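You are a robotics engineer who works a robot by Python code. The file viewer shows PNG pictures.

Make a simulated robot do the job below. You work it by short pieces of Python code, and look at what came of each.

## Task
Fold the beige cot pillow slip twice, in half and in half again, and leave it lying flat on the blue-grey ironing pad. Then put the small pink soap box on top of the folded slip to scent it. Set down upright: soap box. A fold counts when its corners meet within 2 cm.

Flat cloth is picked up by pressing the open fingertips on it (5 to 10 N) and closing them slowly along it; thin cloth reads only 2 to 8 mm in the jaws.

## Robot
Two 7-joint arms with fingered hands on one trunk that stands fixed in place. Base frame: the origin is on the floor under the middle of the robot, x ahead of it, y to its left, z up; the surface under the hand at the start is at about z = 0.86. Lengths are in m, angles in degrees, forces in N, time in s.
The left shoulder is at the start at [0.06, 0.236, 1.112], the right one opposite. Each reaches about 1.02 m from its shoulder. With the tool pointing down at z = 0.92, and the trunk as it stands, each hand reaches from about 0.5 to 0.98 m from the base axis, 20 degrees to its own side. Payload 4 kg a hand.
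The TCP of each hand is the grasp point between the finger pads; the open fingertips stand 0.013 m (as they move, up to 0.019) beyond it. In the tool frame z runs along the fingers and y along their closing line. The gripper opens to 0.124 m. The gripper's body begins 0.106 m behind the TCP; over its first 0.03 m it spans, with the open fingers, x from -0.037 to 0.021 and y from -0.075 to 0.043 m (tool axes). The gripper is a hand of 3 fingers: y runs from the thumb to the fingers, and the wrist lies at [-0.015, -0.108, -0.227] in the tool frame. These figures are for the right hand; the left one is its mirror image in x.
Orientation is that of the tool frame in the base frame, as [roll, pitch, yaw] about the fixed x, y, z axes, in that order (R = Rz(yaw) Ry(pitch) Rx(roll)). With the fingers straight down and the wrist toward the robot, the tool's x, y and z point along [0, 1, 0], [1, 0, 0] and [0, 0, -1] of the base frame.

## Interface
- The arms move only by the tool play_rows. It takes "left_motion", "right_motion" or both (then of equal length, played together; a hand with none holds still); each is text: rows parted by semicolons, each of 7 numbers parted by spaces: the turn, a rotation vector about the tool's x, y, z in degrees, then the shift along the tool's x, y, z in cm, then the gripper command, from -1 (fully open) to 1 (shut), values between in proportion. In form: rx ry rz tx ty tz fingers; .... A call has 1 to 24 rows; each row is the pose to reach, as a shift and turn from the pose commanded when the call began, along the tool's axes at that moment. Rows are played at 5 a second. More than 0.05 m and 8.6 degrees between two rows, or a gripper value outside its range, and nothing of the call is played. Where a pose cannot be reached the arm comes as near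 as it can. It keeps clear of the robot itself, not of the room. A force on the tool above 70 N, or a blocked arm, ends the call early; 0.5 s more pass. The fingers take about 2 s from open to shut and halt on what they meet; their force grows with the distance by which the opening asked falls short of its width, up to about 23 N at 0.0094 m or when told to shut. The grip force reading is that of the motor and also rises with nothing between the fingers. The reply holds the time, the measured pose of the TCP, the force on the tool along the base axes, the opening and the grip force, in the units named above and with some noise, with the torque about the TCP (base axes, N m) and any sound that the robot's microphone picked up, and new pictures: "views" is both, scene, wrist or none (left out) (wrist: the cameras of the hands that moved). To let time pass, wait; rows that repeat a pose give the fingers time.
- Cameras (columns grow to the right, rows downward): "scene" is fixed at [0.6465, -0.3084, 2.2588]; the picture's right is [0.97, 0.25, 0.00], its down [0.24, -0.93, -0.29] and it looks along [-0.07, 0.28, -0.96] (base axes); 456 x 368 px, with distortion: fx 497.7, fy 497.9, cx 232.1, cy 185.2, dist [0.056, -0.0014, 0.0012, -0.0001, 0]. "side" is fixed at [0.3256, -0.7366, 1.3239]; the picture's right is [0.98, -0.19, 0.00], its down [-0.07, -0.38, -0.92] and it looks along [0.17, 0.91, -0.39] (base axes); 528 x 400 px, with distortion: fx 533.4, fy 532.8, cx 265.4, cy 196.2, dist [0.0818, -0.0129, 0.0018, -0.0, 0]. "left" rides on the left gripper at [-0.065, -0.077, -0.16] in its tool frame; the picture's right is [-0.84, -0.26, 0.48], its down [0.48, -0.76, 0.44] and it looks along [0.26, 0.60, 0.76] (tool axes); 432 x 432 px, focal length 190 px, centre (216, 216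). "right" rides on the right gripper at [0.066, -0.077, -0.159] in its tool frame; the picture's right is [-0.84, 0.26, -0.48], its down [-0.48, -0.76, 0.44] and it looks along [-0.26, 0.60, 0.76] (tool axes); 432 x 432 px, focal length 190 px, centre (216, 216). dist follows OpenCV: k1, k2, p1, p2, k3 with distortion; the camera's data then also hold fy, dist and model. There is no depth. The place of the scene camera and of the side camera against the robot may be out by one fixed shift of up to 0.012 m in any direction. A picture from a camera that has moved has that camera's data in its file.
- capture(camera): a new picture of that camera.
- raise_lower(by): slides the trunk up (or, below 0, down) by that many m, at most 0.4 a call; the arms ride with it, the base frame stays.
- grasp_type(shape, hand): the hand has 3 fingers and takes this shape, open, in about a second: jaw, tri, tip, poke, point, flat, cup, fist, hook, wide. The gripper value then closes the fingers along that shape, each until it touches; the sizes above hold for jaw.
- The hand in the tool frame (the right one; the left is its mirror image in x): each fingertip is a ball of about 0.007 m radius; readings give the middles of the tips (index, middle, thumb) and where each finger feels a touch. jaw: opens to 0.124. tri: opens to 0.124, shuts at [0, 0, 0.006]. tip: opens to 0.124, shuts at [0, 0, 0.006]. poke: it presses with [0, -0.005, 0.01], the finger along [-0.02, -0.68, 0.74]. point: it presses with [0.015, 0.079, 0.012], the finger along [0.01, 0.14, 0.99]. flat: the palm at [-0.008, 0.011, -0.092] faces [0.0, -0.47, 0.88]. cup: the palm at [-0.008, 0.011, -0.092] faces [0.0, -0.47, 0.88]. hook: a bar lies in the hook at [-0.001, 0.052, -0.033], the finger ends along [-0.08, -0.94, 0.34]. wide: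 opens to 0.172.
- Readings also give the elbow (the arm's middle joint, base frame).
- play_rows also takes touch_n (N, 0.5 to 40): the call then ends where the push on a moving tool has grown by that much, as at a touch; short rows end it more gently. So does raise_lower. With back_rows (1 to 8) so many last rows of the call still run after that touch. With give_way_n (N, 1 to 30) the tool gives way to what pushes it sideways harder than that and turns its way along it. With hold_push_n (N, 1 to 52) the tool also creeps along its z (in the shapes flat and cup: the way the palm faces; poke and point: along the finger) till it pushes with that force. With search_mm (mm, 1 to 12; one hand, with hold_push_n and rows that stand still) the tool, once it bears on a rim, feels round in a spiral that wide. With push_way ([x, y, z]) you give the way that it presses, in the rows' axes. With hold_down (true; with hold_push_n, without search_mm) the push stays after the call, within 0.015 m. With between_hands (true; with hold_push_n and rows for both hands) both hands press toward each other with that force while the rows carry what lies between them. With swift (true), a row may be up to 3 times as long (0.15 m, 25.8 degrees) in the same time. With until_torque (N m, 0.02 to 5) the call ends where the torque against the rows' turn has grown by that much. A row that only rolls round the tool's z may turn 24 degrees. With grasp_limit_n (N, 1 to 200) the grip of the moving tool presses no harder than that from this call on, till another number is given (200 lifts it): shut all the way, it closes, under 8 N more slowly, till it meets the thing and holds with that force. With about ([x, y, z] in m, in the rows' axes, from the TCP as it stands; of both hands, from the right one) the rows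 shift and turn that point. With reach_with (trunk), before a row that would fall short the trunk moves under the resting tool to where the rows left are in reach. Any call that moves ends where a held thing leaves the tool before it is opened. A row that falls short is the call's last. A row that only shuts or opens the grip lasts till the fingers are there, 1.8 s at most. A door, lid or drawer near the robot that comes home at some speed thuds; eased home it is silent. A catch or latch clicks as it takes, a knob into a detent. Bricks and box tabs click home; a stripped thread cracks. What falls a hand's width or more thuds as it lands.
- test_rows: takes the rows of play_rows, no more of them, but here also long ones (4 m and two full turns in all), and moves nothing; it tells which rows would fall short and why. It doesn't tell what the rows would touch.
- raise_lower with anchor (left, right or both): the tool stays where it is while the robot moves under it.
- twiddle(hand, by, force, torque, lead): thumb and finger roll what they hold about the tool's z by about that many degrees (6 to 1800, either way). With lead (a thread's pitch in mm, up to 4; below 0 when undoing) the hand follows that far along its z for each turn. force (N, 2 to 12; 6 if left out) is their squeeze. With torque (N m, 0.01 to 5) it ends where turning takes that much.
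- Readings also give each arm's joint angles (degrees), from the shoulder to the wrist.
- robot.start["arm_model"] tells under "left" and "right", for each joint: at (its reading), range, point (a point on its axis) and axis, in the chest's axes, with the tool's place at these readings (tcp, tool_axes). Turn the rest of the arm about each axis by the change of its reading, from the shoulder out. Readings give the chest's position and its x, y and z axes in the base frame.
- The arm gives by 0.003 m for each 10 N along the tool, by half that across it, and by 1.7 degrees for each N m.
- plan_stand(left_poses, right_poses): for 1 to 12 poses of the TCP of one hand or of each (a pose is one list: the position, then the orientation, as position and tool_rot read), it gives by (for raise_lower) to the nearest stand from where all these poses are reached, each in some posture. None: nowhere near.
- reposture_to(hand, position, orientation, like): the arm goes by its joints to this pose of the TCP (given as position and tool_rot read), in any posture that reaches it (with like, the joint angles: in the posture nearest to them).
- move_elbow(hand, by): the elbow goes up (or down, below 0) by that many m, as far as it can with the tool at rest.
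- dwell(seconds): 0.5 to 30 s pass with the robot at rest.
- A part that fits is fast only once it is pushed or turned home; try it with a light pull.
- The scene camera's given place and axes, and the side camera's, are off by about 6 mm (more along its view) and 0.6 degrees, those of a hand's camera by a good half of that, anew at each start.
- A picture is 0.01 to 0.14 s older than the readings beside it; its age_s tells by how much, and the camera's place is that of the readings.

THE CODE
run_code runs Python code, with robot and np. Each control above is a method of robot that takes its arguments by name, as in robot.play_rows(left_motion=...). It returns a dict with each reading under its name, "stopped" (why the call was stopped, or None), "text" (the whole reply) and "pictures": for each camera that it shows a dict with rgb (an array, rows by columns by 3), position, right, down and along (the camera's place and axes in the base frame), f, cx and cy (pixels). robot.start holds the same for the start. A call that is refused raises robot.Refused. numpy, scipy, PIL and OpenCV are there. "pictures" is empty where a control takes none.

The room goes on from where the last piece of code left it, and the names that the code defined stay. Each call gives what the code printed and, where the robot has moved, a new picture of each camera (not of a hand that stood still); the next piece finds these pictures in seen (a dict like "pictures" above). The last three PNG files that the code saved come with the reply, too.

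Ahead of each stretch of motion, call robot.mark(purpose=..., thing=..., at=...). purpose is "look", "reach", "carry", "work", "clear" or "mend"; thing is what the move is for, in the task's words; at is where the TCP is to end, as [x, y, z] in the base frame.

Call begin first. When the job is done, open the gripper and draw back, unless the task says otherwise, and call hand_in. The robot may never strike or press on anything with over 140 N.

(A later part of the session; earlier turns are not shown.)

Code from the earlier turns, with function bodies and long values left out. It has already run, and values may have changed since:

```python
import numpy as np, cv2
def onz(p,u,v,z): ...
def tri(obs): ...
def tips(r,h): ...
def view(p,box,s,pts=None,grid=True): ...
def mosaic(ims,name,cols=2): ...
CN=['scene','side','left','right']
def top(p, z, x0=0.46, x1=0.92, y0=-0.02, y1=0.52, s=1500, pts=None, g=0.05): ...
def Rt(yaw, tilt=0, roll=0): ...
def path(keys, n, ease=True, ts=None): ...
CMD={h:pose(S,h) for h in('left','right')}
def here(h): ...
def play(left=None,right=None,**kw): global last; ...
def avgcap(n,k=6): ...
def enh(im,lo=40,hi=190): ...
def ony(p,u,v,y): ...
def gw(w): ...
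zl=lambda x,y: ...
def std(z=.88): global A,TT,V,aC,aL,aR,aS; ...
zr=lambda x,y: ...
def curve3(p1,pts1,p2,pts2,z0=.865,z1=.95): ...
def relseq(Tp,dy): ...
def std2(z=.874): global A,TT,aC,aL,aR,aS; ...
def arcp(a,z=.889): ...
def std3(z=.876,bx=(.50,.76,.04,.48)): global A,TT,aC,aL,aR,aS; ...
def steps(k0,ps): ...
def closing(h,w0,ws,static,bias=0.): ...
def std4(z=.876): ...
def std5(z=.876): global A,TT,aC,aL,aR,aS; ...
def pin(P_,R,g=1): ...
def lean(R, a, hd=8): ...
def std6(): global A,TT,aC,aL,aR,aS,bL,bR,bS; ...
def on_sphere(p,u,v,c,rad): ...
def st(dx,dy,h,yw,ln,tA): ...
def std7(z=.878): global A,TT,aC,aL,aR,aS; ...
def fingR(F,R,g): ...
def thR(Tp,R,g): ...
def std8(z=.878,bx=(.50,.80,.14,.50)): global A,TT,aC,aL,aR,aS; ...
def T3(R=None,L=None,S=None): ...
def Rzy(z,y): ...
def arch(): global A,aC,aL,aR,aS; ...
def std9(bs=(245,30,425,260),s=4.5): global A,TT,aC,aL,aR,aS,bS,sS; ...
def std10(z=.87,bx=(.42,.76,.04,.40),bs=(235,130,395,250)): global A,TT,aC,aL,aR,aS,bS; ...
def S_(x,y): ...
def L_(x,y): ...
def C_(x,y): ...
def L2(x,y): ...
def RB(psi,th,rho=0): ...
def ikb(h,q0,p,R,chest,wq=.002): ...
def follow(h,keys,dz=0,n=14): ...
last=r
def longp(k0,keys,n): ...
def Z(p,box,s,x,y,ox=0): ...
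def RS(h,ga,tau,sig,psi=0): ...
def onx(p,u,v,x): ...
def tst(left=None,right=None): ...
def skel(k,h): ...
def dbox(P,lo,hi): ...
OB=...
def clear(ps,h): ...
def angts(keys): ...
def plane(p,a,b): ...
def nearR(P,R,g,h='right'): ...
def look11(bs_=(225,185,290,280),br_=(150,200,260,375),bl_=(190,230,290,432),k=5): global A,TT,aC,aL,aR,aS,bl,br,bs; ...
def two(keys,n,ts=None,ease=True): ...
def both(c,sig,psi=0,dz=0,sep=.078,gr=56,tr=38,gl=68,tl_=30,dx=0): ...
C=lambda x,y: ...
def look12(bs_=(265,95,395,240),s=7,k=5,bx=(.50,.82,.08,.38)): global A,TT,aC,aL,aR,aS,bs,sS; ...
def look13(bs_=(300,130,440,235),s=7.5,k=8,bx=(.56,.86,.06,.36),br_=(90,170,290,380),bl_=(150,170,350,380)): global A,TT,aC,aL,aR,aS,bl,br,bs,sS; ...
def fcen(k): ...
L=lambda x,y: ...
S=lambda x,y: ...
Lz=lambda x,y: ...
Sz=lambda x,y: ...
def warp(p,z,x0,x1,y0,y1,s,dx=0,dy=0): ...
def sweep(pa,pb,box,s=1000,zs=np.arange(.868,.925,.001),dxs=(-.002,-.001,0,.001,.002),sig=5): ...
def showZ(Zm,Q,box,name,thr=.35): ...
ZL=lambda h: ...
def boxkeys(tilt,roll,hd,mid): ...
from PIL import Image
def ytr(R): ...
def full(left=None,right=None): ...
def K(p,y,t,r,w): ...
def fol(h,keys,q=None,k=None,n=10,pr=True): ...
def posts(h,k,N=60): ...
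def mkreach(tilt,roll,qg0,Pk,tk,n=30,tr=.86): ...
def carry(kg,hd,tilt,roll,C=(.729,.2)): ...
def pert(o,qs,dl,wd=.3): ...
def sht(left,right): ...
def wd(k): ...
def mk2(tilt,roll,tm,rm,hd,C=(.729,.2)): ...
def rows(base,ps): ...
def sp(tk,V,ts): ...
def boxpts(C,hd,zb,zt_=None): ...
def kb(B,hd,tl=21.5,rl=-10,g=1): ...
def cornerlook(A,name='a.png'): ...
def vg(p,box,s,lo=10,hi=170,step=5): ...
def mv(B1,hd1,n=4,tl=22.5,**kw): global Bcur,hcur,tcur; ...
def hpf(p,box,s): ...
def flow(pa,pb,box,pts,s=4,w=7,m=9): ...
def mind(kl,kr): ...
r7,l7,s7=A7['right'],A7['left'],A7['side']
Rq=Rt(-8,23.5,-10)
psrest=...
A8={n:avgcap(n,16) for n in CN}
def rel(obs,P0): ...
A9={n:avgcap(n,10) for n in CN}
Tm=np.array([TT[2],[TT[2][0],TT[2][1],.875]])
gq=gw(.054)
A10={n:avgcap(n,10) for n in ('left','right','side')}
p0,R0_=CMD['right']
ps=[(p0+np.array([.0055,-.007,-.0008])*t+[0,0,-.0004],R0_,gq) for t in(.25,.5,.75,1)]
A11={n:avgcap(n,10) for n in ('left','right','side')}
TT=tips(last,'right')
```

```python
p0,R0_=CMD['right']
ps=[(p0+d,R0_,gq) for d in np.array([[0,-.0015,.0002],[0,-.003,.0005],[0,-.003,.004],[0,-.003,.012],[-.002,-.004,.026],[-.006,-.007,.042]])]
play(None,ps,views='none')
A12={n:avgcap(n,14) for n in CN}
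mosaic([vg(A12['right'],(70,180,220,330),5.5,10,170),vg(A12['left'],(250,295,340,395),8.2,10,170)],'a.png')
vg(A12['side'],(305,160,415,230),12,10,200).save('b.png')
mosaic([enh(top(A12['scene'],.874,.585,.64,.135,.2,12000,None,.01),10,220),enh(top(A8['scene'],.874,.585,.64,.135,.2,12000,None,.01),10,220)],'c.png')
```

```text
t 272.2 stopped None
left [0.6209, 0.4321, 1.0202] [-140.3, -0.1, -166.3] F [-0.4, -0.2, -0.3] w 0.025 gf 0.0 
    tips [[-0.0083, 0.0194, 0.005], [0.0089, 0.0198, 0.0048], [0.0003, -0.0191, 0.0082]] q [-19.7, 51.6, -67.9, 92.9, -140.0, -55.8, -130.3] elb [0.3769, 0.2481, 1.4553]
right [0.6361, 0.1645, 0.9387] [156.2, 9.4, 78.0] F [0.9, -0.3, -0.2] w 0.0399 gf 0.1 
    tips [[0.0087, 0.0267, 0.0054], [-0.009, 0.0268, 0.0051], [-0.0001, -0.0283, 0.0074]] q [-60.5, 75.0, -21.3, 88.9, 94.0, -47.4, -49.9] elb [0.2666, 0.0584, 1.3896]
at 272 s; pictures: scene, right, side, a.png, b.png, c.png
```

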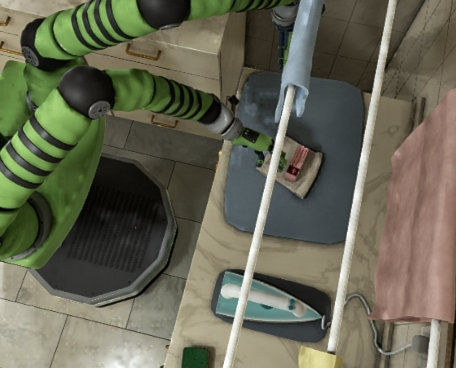

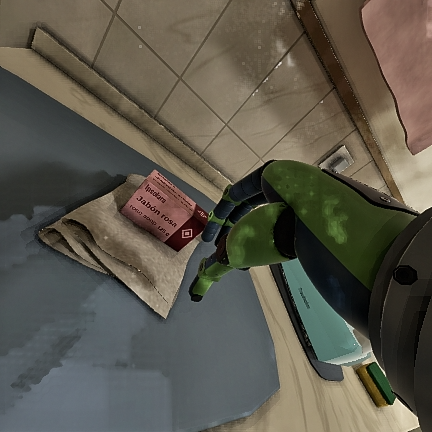

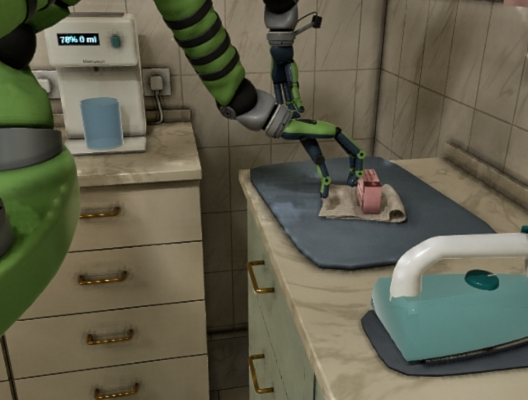

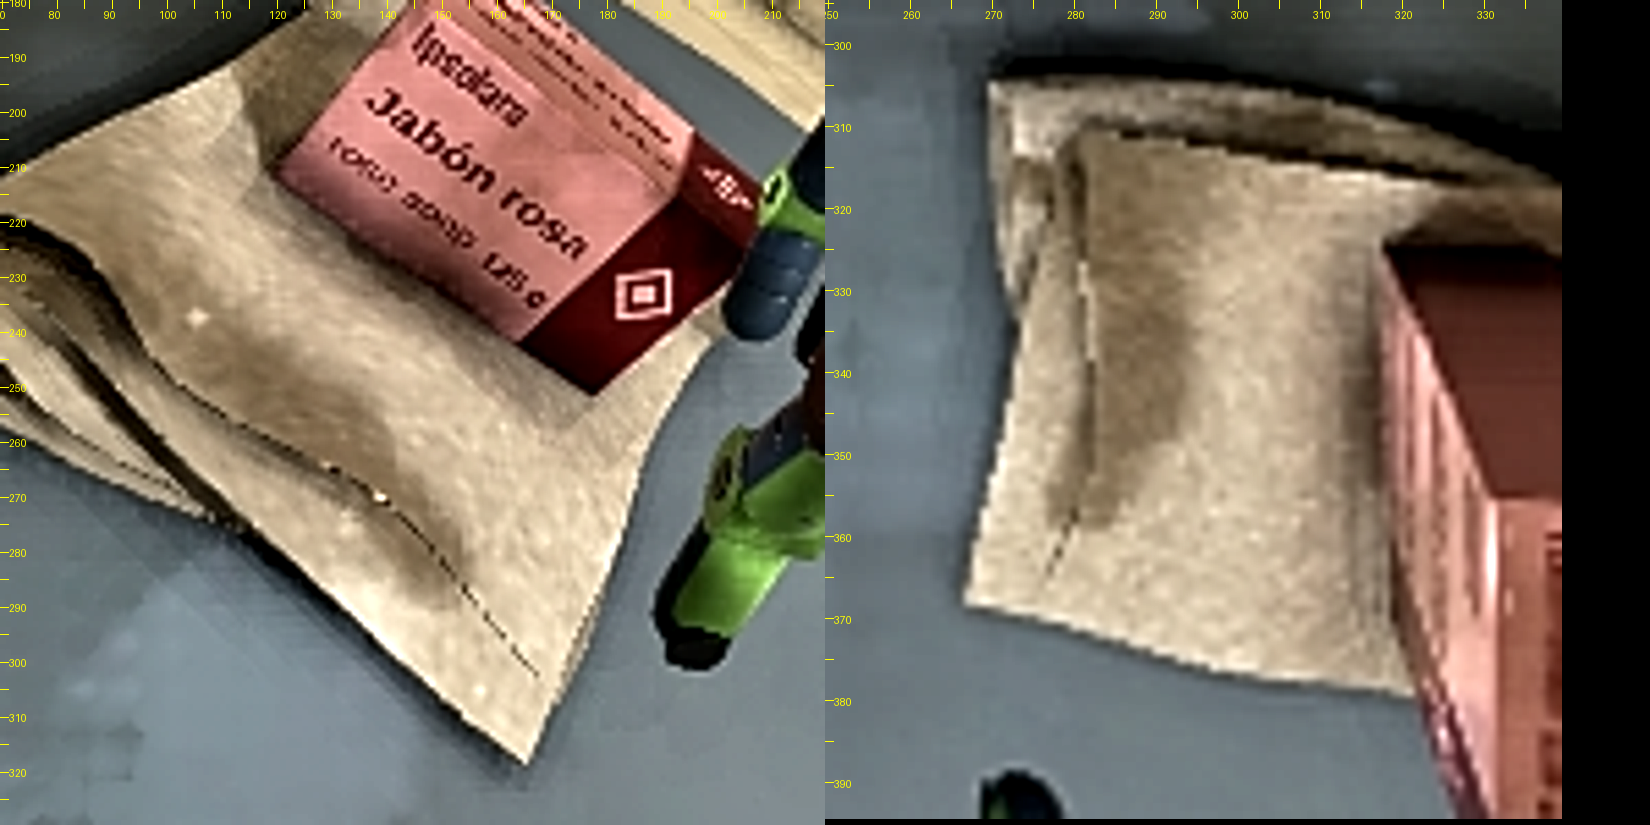

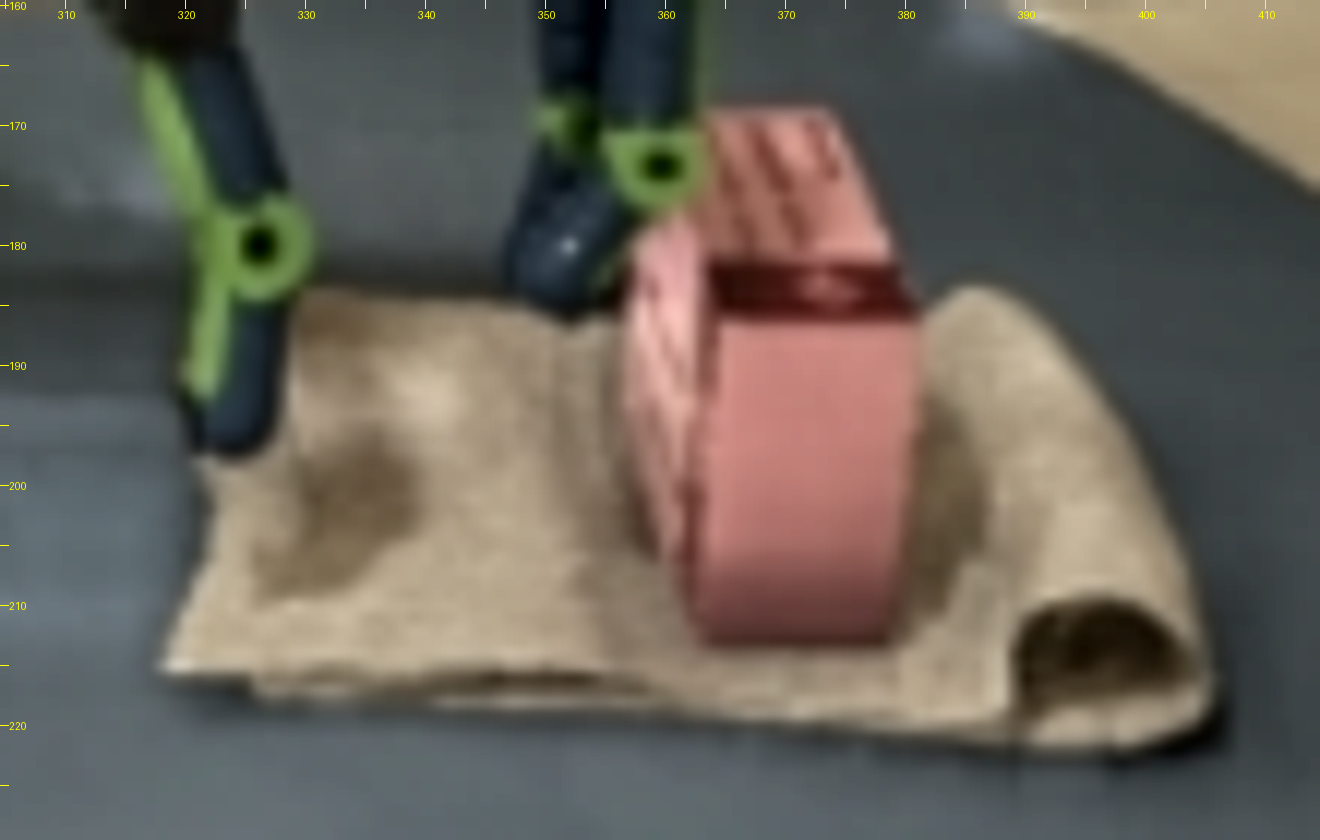

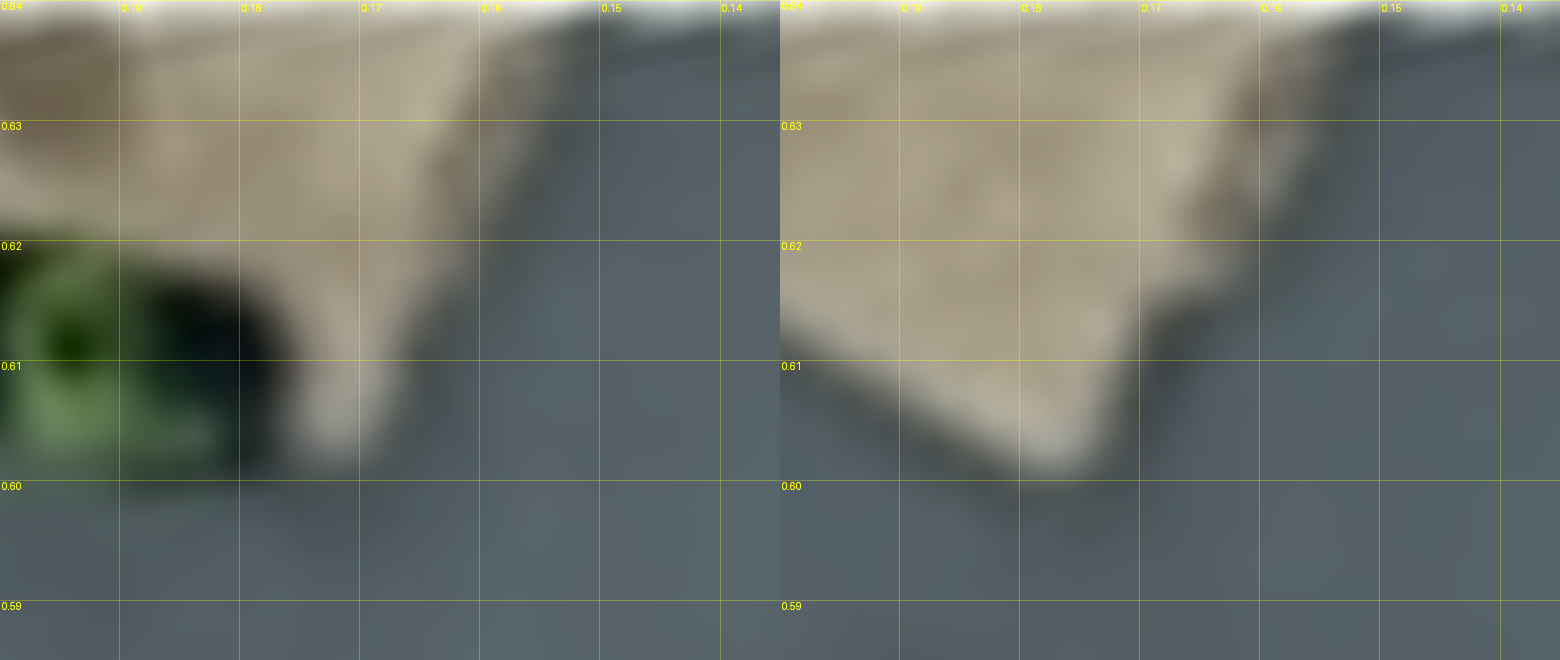

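```python
p0,R0_=CMD['right']
kE=(np.array([.585,.03,1.05]),Rt(-4,18,-5),-1)
ps=path([here('right'),(p0+[-.012,-.025,.045],Rq,gw(.065)),kE],11)
pl=path([here('left'),(CMD['left'][0],CMD['left'][1],-1)],11)
print([round(float((dbox(P,*OB['box'])-r_).min()),3) for P,r_ in(skel(k,'right') for k in ps)],clear(ps,'right')['iron'])
t=tst(pl,ps);print(t)
if 'every row' in t:
    robot.mark(purpose='clear',thing='pillow slip',at=[.585,.03,1.05])
    play(pl,ps,views='none')
    robot.dwell(seconds=1.0)
    A13={n:avgcap(n,14) for n in CN}
    mosaic([vg(A13['right'],(40,130,180,270),6,10,170),vg(A13['left'],(250,290,390,425),6.2,10,170)],'a.png')
    vg(A13['side'],(305,160,415,230),12,10,200).save('b.png')
    enh(top(A13['scene'],.874,.46,.94,-.06,.54,1700,None,.05),10,200).save('c.png')
```

```text
[0.035, 0.043, 0.055, 0.069, 0.086, 0.104, 0.123, 0.141, 0.157, 0.169, 0.177] (0.126, 10)
every row is in reach
t 275.4 stopped None
left [0.6209, 0.432, 1.0202] [-140.4, 0.0, -166.3] F [0.3, 0.6, 0.4] w 0.1238 gf 0.0 
    tips [[-0.0078, 0.0687, 0.0053], [0.0093, 0.0692, 0.0056], [0.0006, -0.0693, 0.002]] q [-19.6, 51.6, -67.8, 92.9, -139.9, -55.8, -130.3] elb [0.3745, 0.2462, 1.455]
right [0.5877, 0.031, 1.0494] [161.8, 4.5, 84.3] F [0.3, -0.6, -0.1] w 0.119 gf 0.1 
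    tips [[0.0082, 0.0688, 0.0046], [-0.0084, 0.0684, 0.0047], [-0.0002, -0.0686, 0.0025]] q [-61.3, 46.4, -27.9, 120.4, 72.3, -36.0, -38.6] elb [0.2251, -0.0698, 1.5347]
at 276 s; pictures: scene, right, left, side, a.png, b.png, c.png
```

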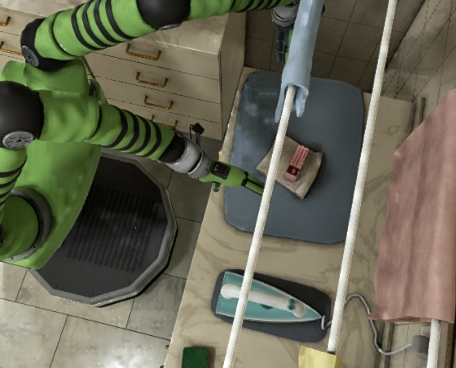

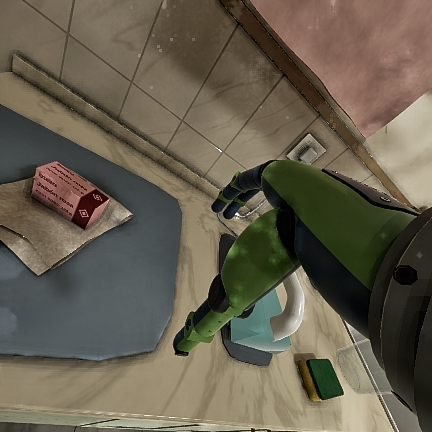

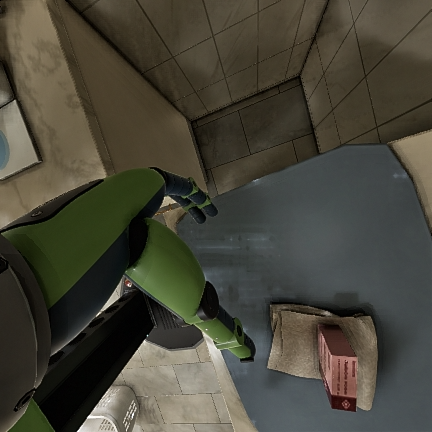

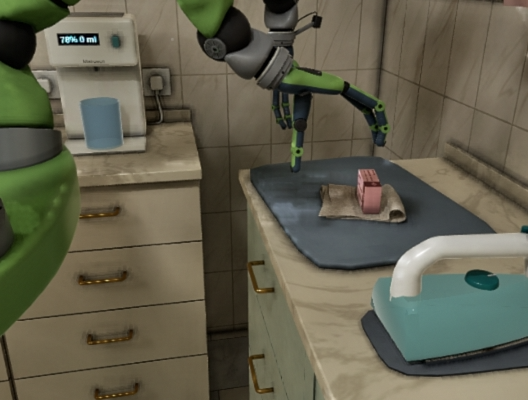

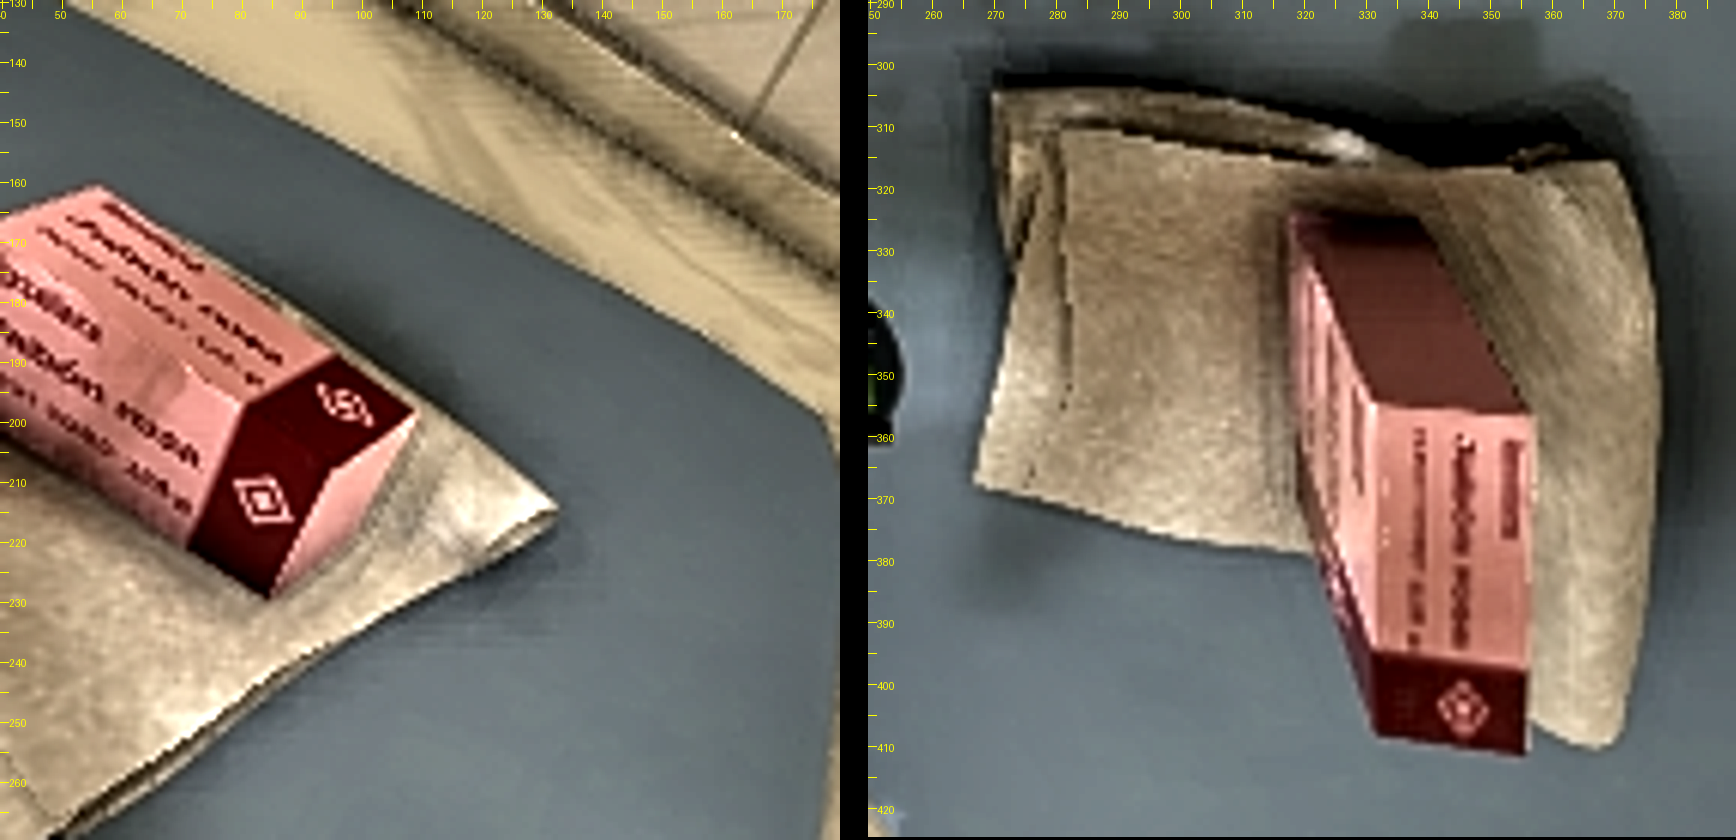

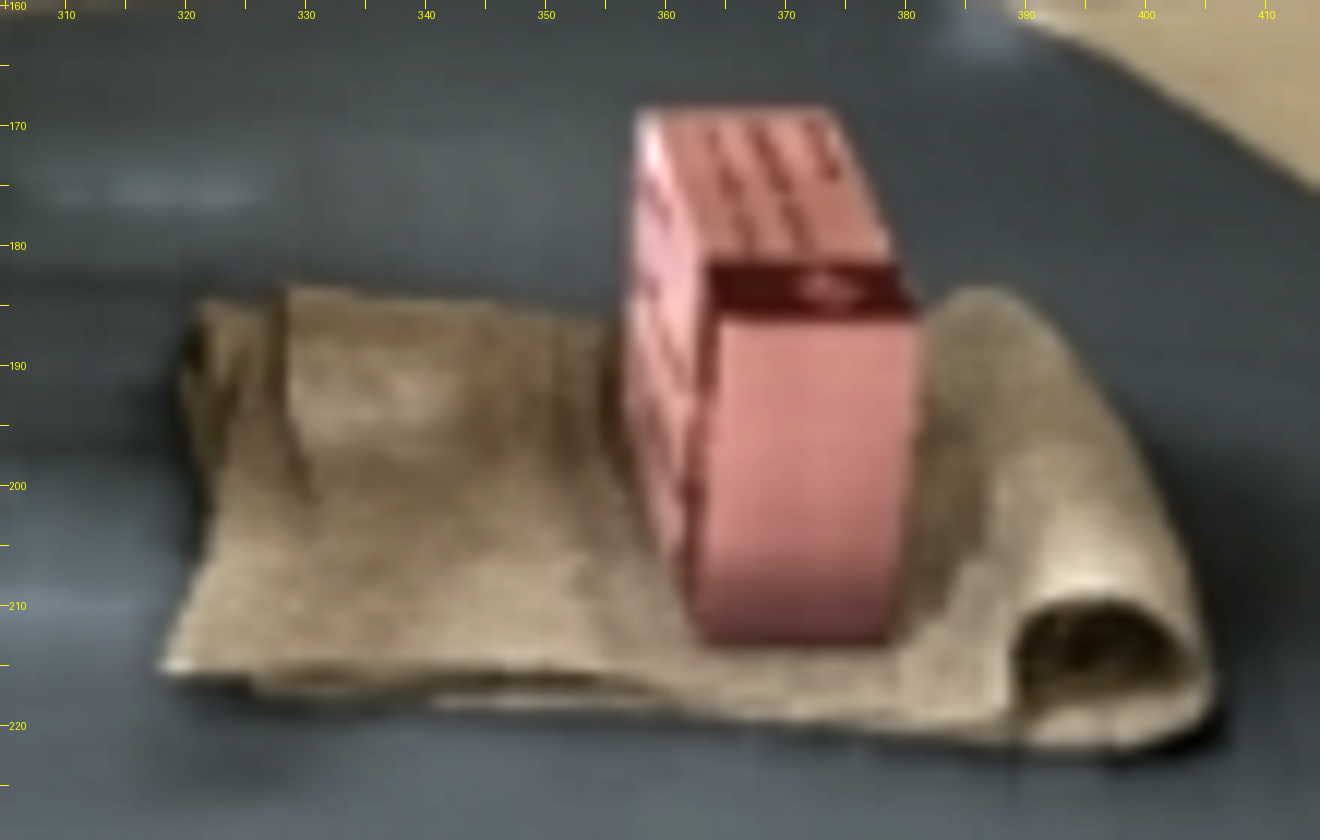

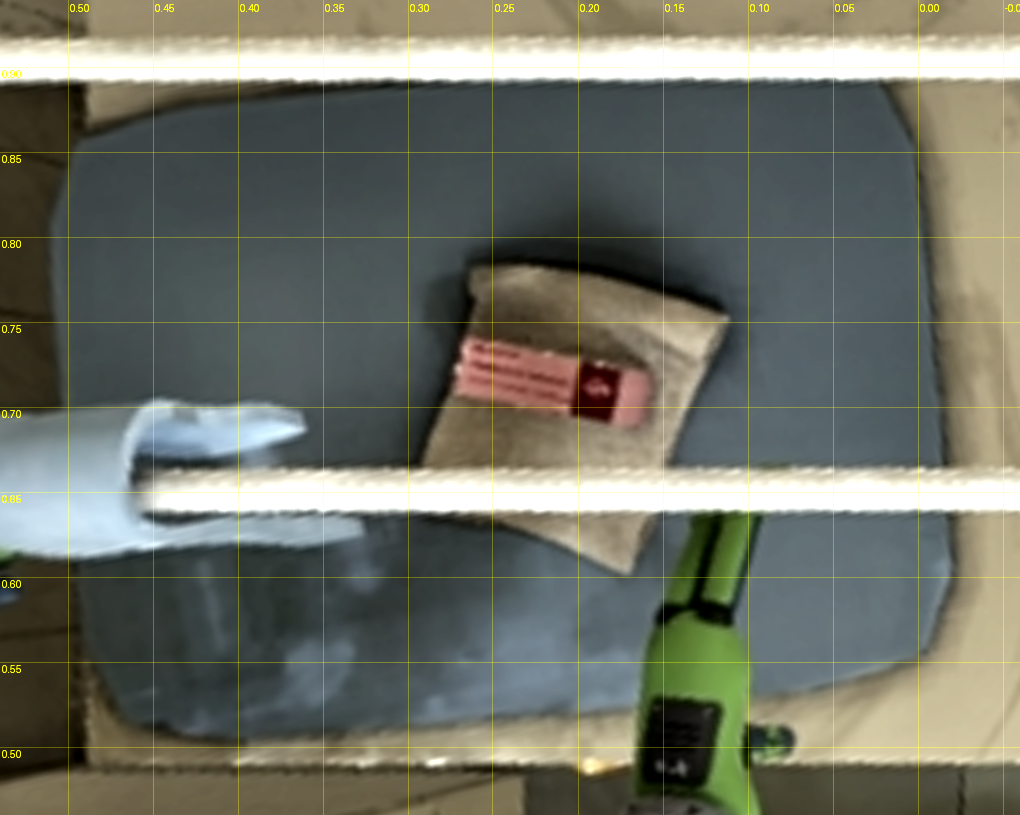

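```python
r13,l13,s13,c13=A13['right'],A13['left'],A13['side'],A13['scene']
FR=tri([(l13,266.4,368.3),(s13,317.8,215.4)]);NL=onz(s13,325.6,217.5,.872)
print('FR',FR,'NL',NL.round(4),np.linalg.norm(FR[0]-NL).round(4))
d=onz(l13,266.4,368.3,.875)-onz(l7,265.2,365.9,.875);print('FR shift',d.round(4),'-> NL-FR',np.linalg.norm(np.array([-.0151,.0118,.0027])+d).round(4))
r12=A12['right'];print('NR-FR',np.linalg.norm(onz(r12,165.3,319,.875)-onz(r12,170.6,305.5,.877)).round(4))
RC=tri([(l13,280.5,310.7),(s13,328.3,183.6)])[0];LC=tri([(l13,269.7,304.5),(s13,319.6,189.5)])[0];print('RC-LC',(RC-LC).round(4),np.linalg.norm((RC-LC)[:2]).round(4),np.linalg.norm(RC-LC).round(4))
S0=robot.start['pictures']
mosaic([Image.fromarray(S0['scene']['rgb']).resize((912,736),Image.BICUBIC),Image.fromarray(c13['rgb']).resize((912,736),Image.BICUBIC)],'a.png')
mosaic([Image.fromarray(S0['side']['rgb']).resize((924,700),Image.BICUBIC),Image.fromarray(s13['rgb']).resize((924,700),Image.BICUBIC)],'b.png')
vg(r13,(0,215,80,290),11,10,170).save('c.png')
```

```text
FR (array([0.6009, 0.1659, 0.8748]), [0.0012, 0.0012]) NL [0.6137 0.1598 0.872 ] 0.0145
FR shift [ 0.0025 -0.0038  0.    ] -> NL-FR 0.0151
NR-FR 0.0138
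RC-LC [ 0.0165 -0.0045  0.0143] 0.0171 0.0223
at 276 s; pictures: a.png, b.png, c.png
```

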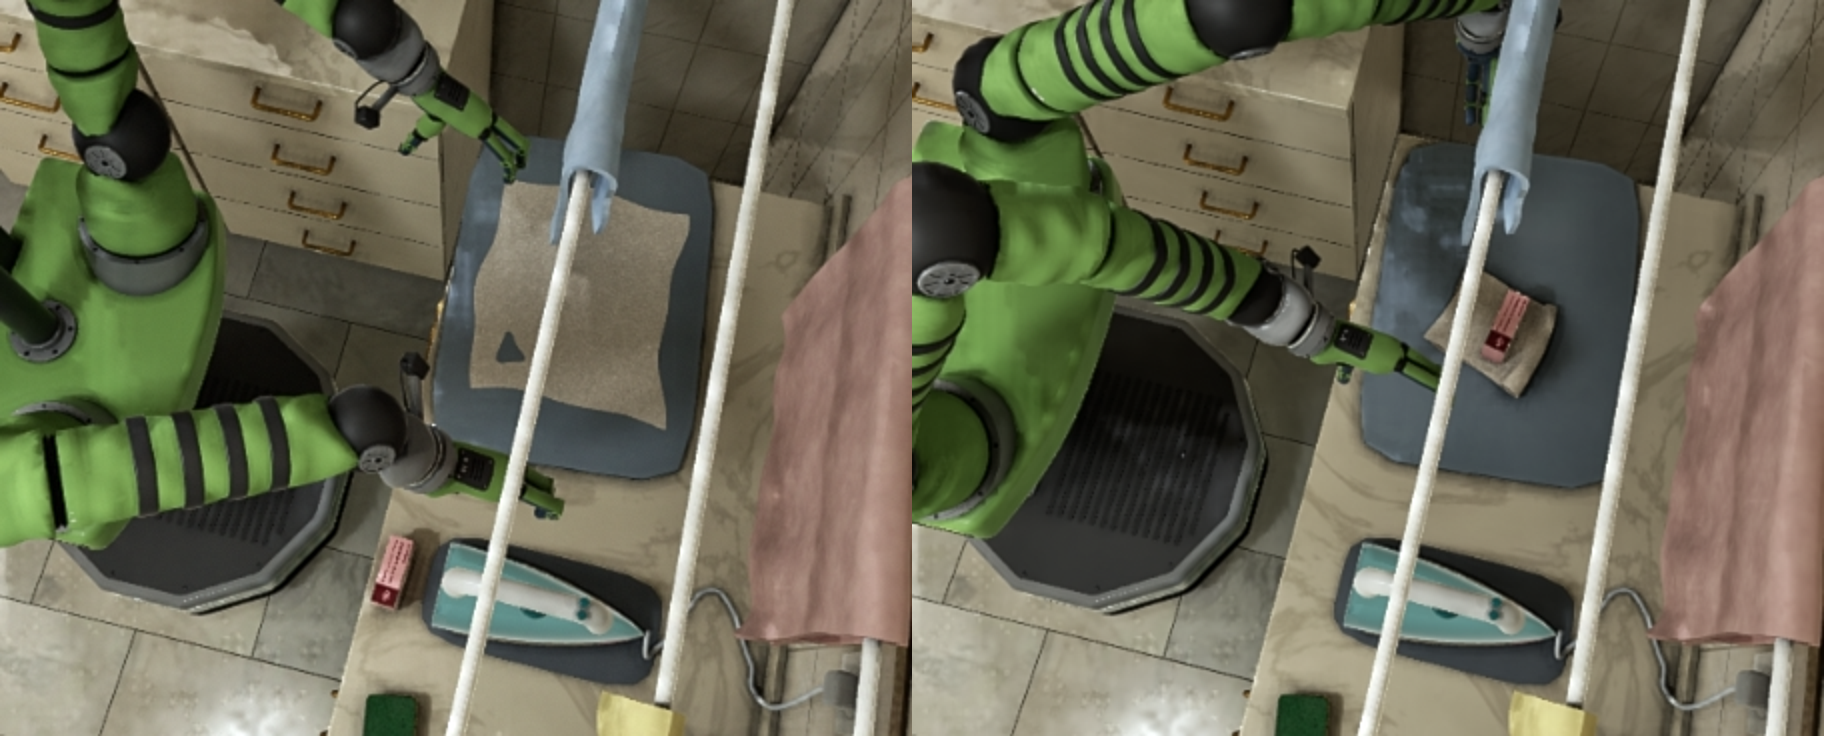

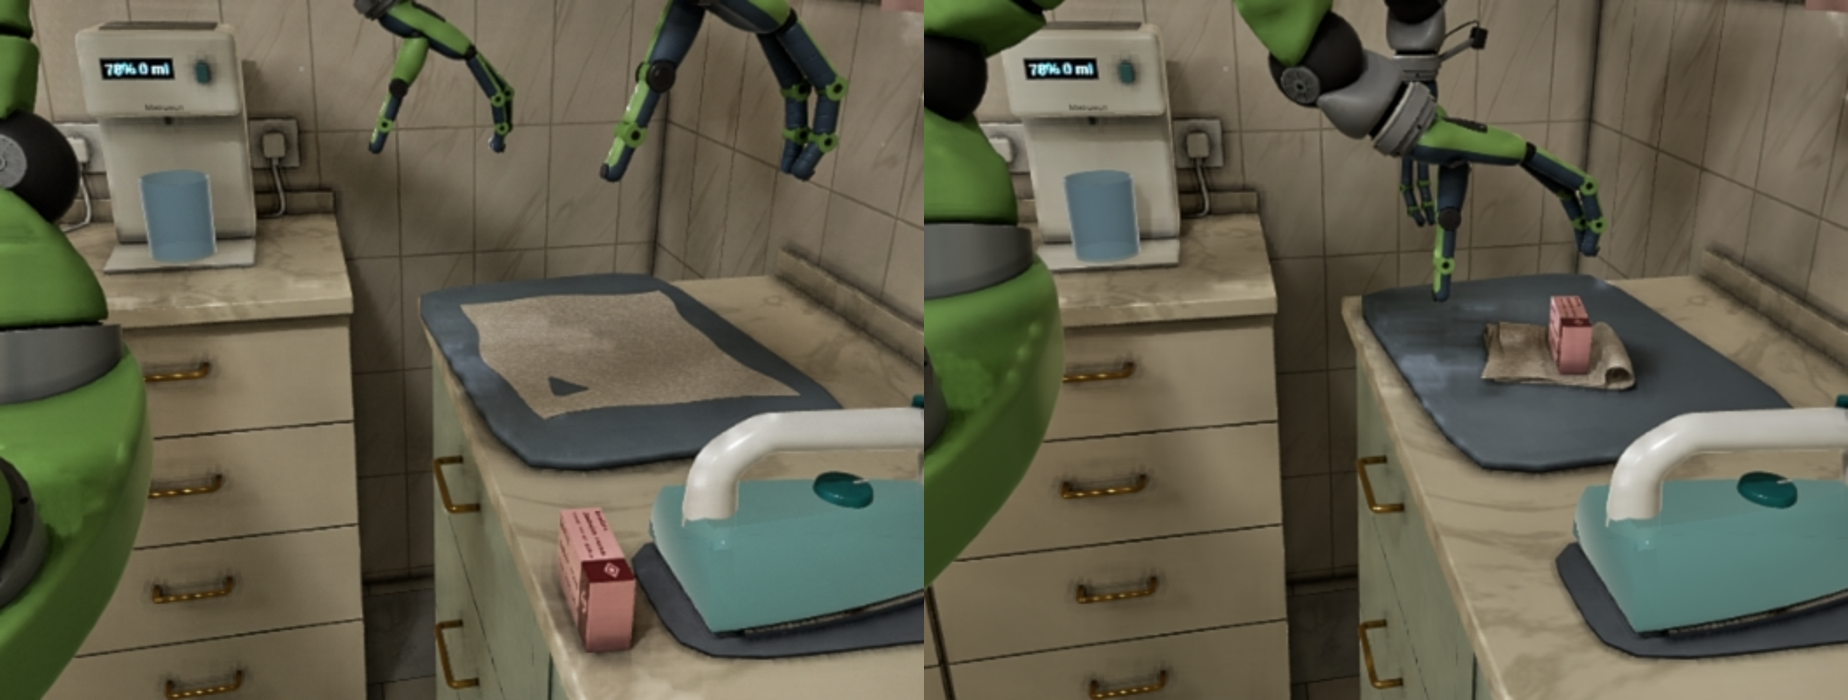

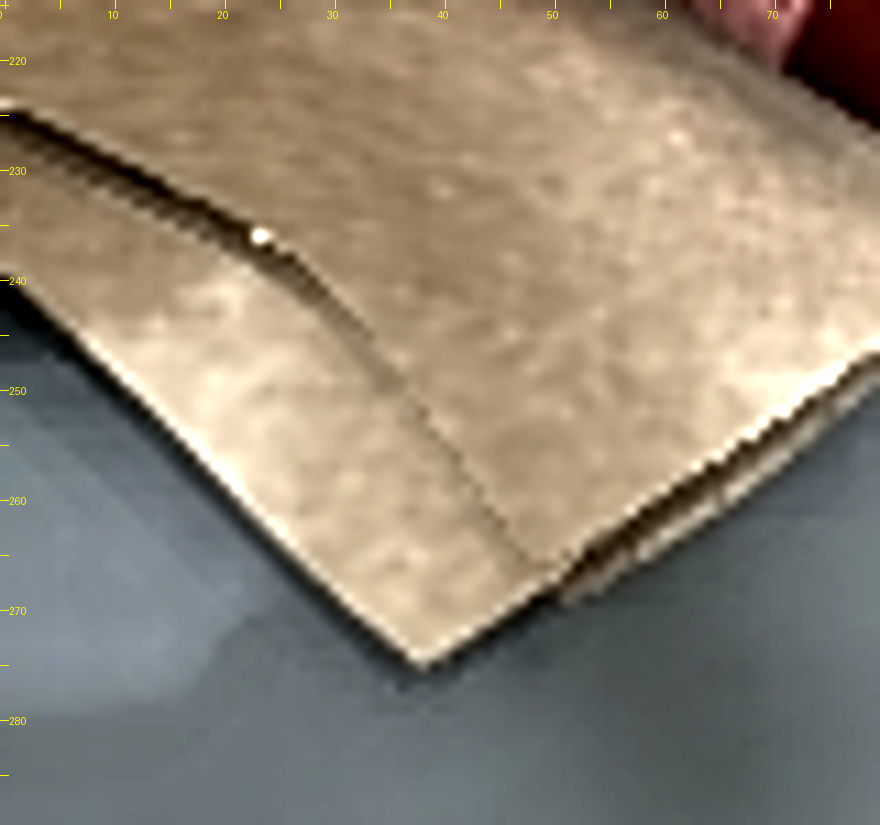

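```python
mosaic([vg(A12['right'],(30,205,110,280),11,8,130),vg(A11['right'],(55,180,135,255),11,8,130)],'a.png')
mosaic([vg(l13,(264,298,294,338),20,8,150,1),vg(s13,(314,178,340,206),28,8,170,1)],'b.png')
print(A12['right']['position'],A11['right']['position'],A8['right']['position'])
vg(A8['right'],(38,275,110,350),11,8,170).save('c.png')
```

```text
[0.5187 0.274  1.0435] [0.5236 0.2827 1.0032] [0.5677 0.3078 1.0598]
at 276 s; pictures: a.png, b.png, c.png
```

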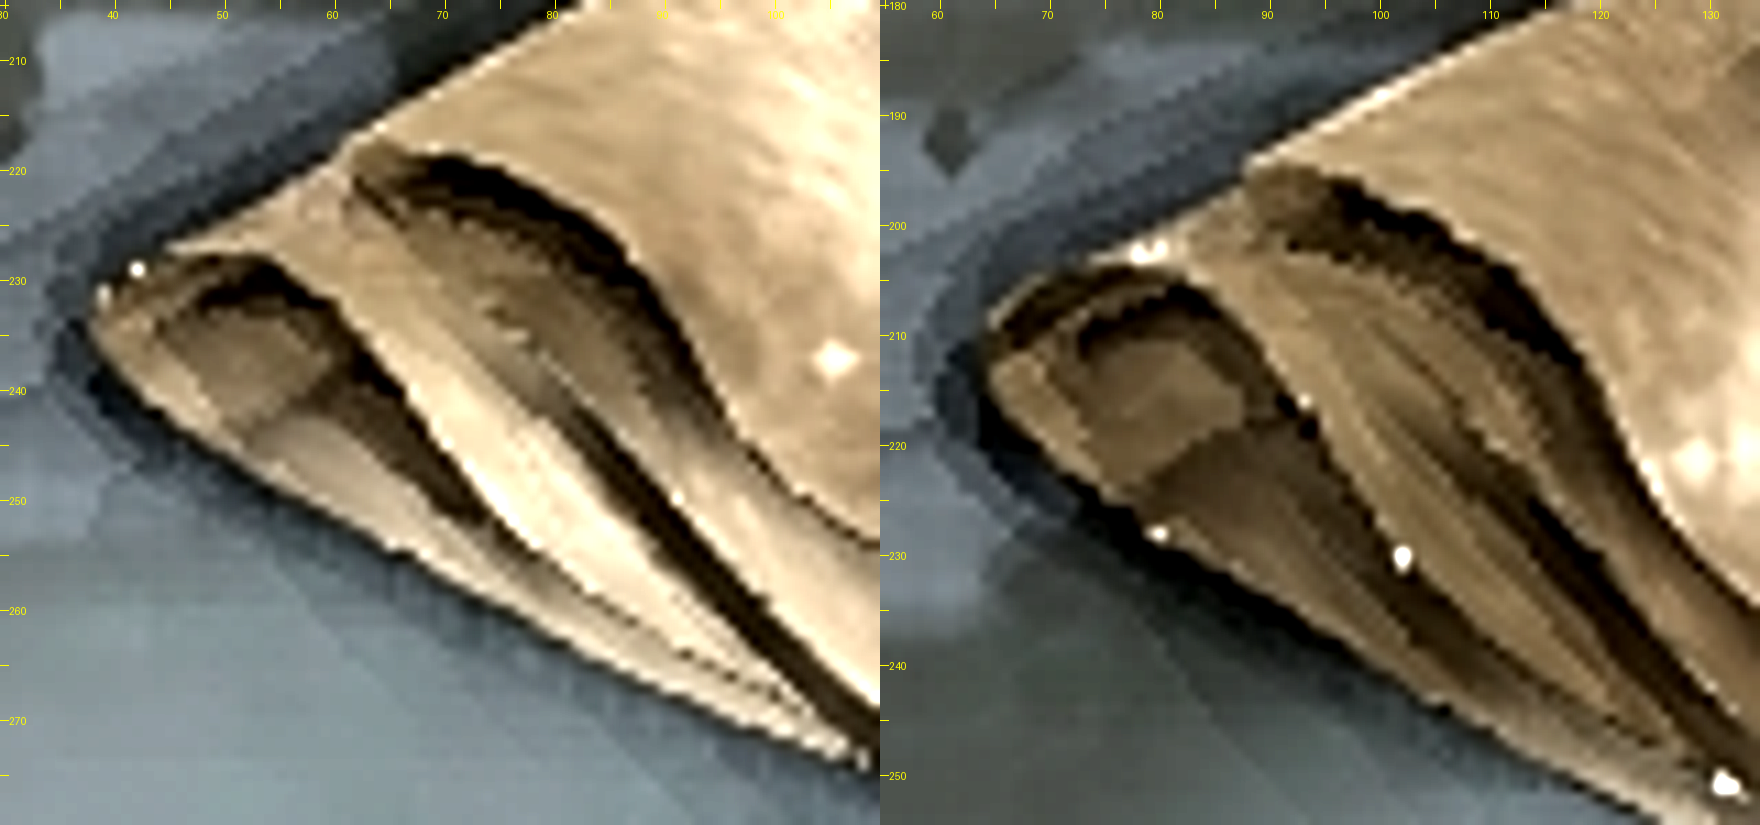

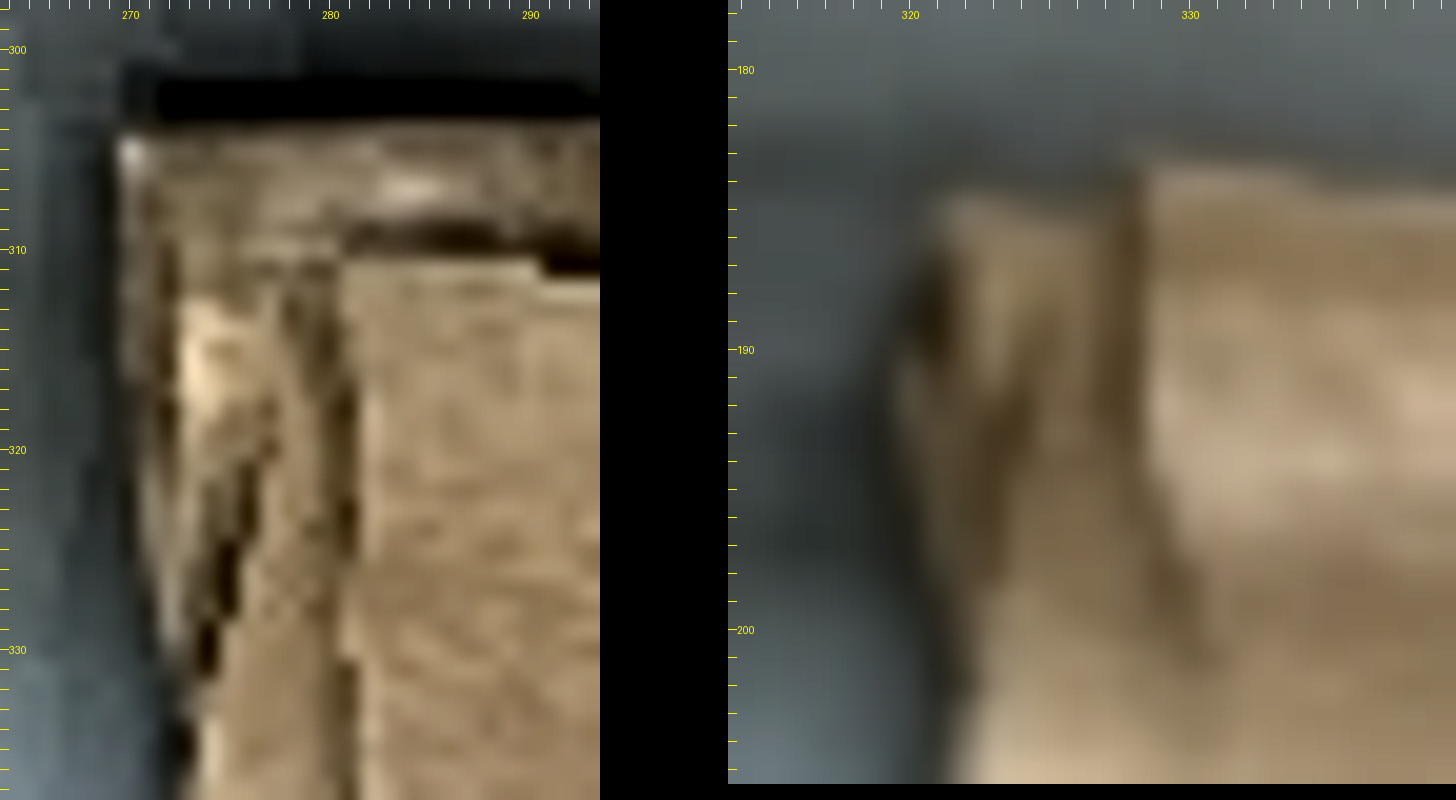

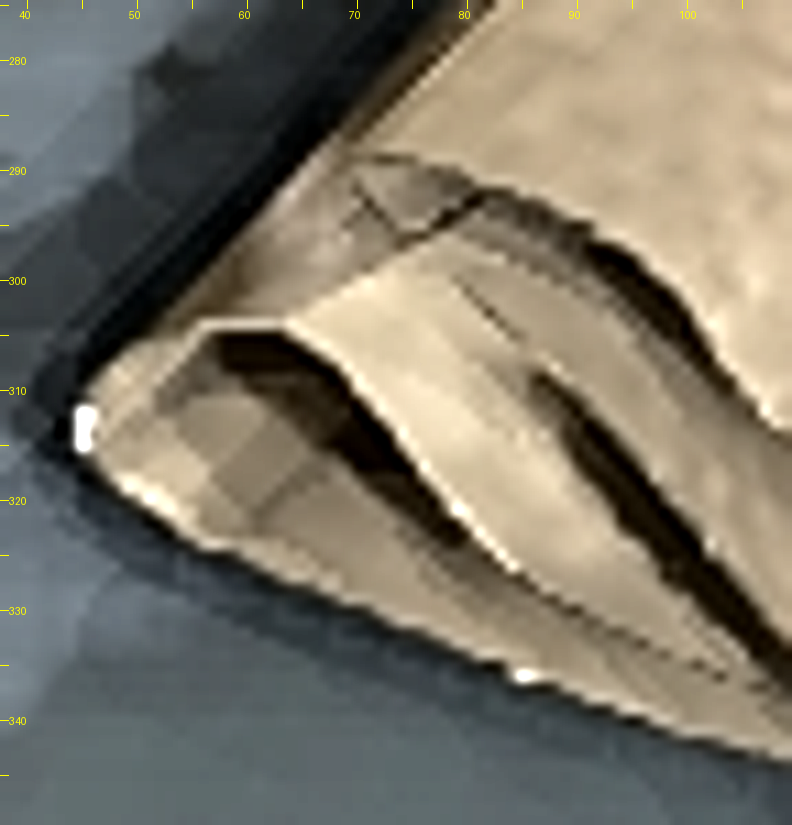

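```python
oL=[(A12['right'],37.8,233),(A11['right'],64,211),(A8['right'],45,313),(l13,269.7,304.5),(s13,319.8,188.5)]
oR=[(A12['right'],61,218.5),(A11['right'],87.7,194.3),(A8['right'],68.5,289),(l13,279.3,310.7),(s13,327.2,184)]
for idx in([0,1,2],[0,3],[1,3],[0,1,2,3],[0,4],[1,4],[0,1,2,3,4]):
    a,ea=tri([oL[i] for i in idx]);b,eb=tri([oR[i] for i in idx]);d=b-a
    print(idx,a.round(4),b.round(4),d.round(4),np.linalg.norm(d[:2]).round(4),np.linalg.norm(d).round(4),max(ea),max(eb))
```

```text
[0, 1, 2] [0.6447 0.2961 0.8747] [0.6612 0.2897 0.8834] [ 0.0164 -0.0063  0.0087] 0.0176 0.0196 0.0004 0.001
[0, 3] [0.6404 0.294  0.883 ] [0.6536 0.2871 0.8926] [ 0.0133 -0.0069  0.0096] 0.0149 0.0178 0.0015 0.0014
[1, 3] [0.64   0.2938 0.8815] [0.6535 0.2878 0.8926] [ 0.0135 -0.006   0.0111] 0.0148 0.0185 0.0021 0.0019
[0, 1, 2, 3] [0.6404 0.295  0.8819] [0.6541 0.2889 0.8925] [ 0.0137 -0.0061  0.0106] 0.015 0.0184 0.0027 0.0032
[0, 4] [0.6417 0.2955 0.8771] [0.6549 0.2883 0.889 ] [ 0.0132 -0.0073  0.0119] 0.0151 0.0192 0.0014 0.0005
[1, 4] [0.6412 0.2956 0.8769] [0.6552 0.2893 0.8887] [ 0.014  -0.0063  0.0118] 0.0154 0.0194 0.0009 0.0006
[0, 1, 2, 3, 4] [0.6411 0.2946 0.8793] [0.6549 0.2885 0.8906] [ 0.0138 -0.0061  0.0113] 0.015 0.0188 0.0036 0.0035
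at 276 s; pictures: none, as the robot has not moved
```

Request:
hand_in()

```text
Handed in.
```

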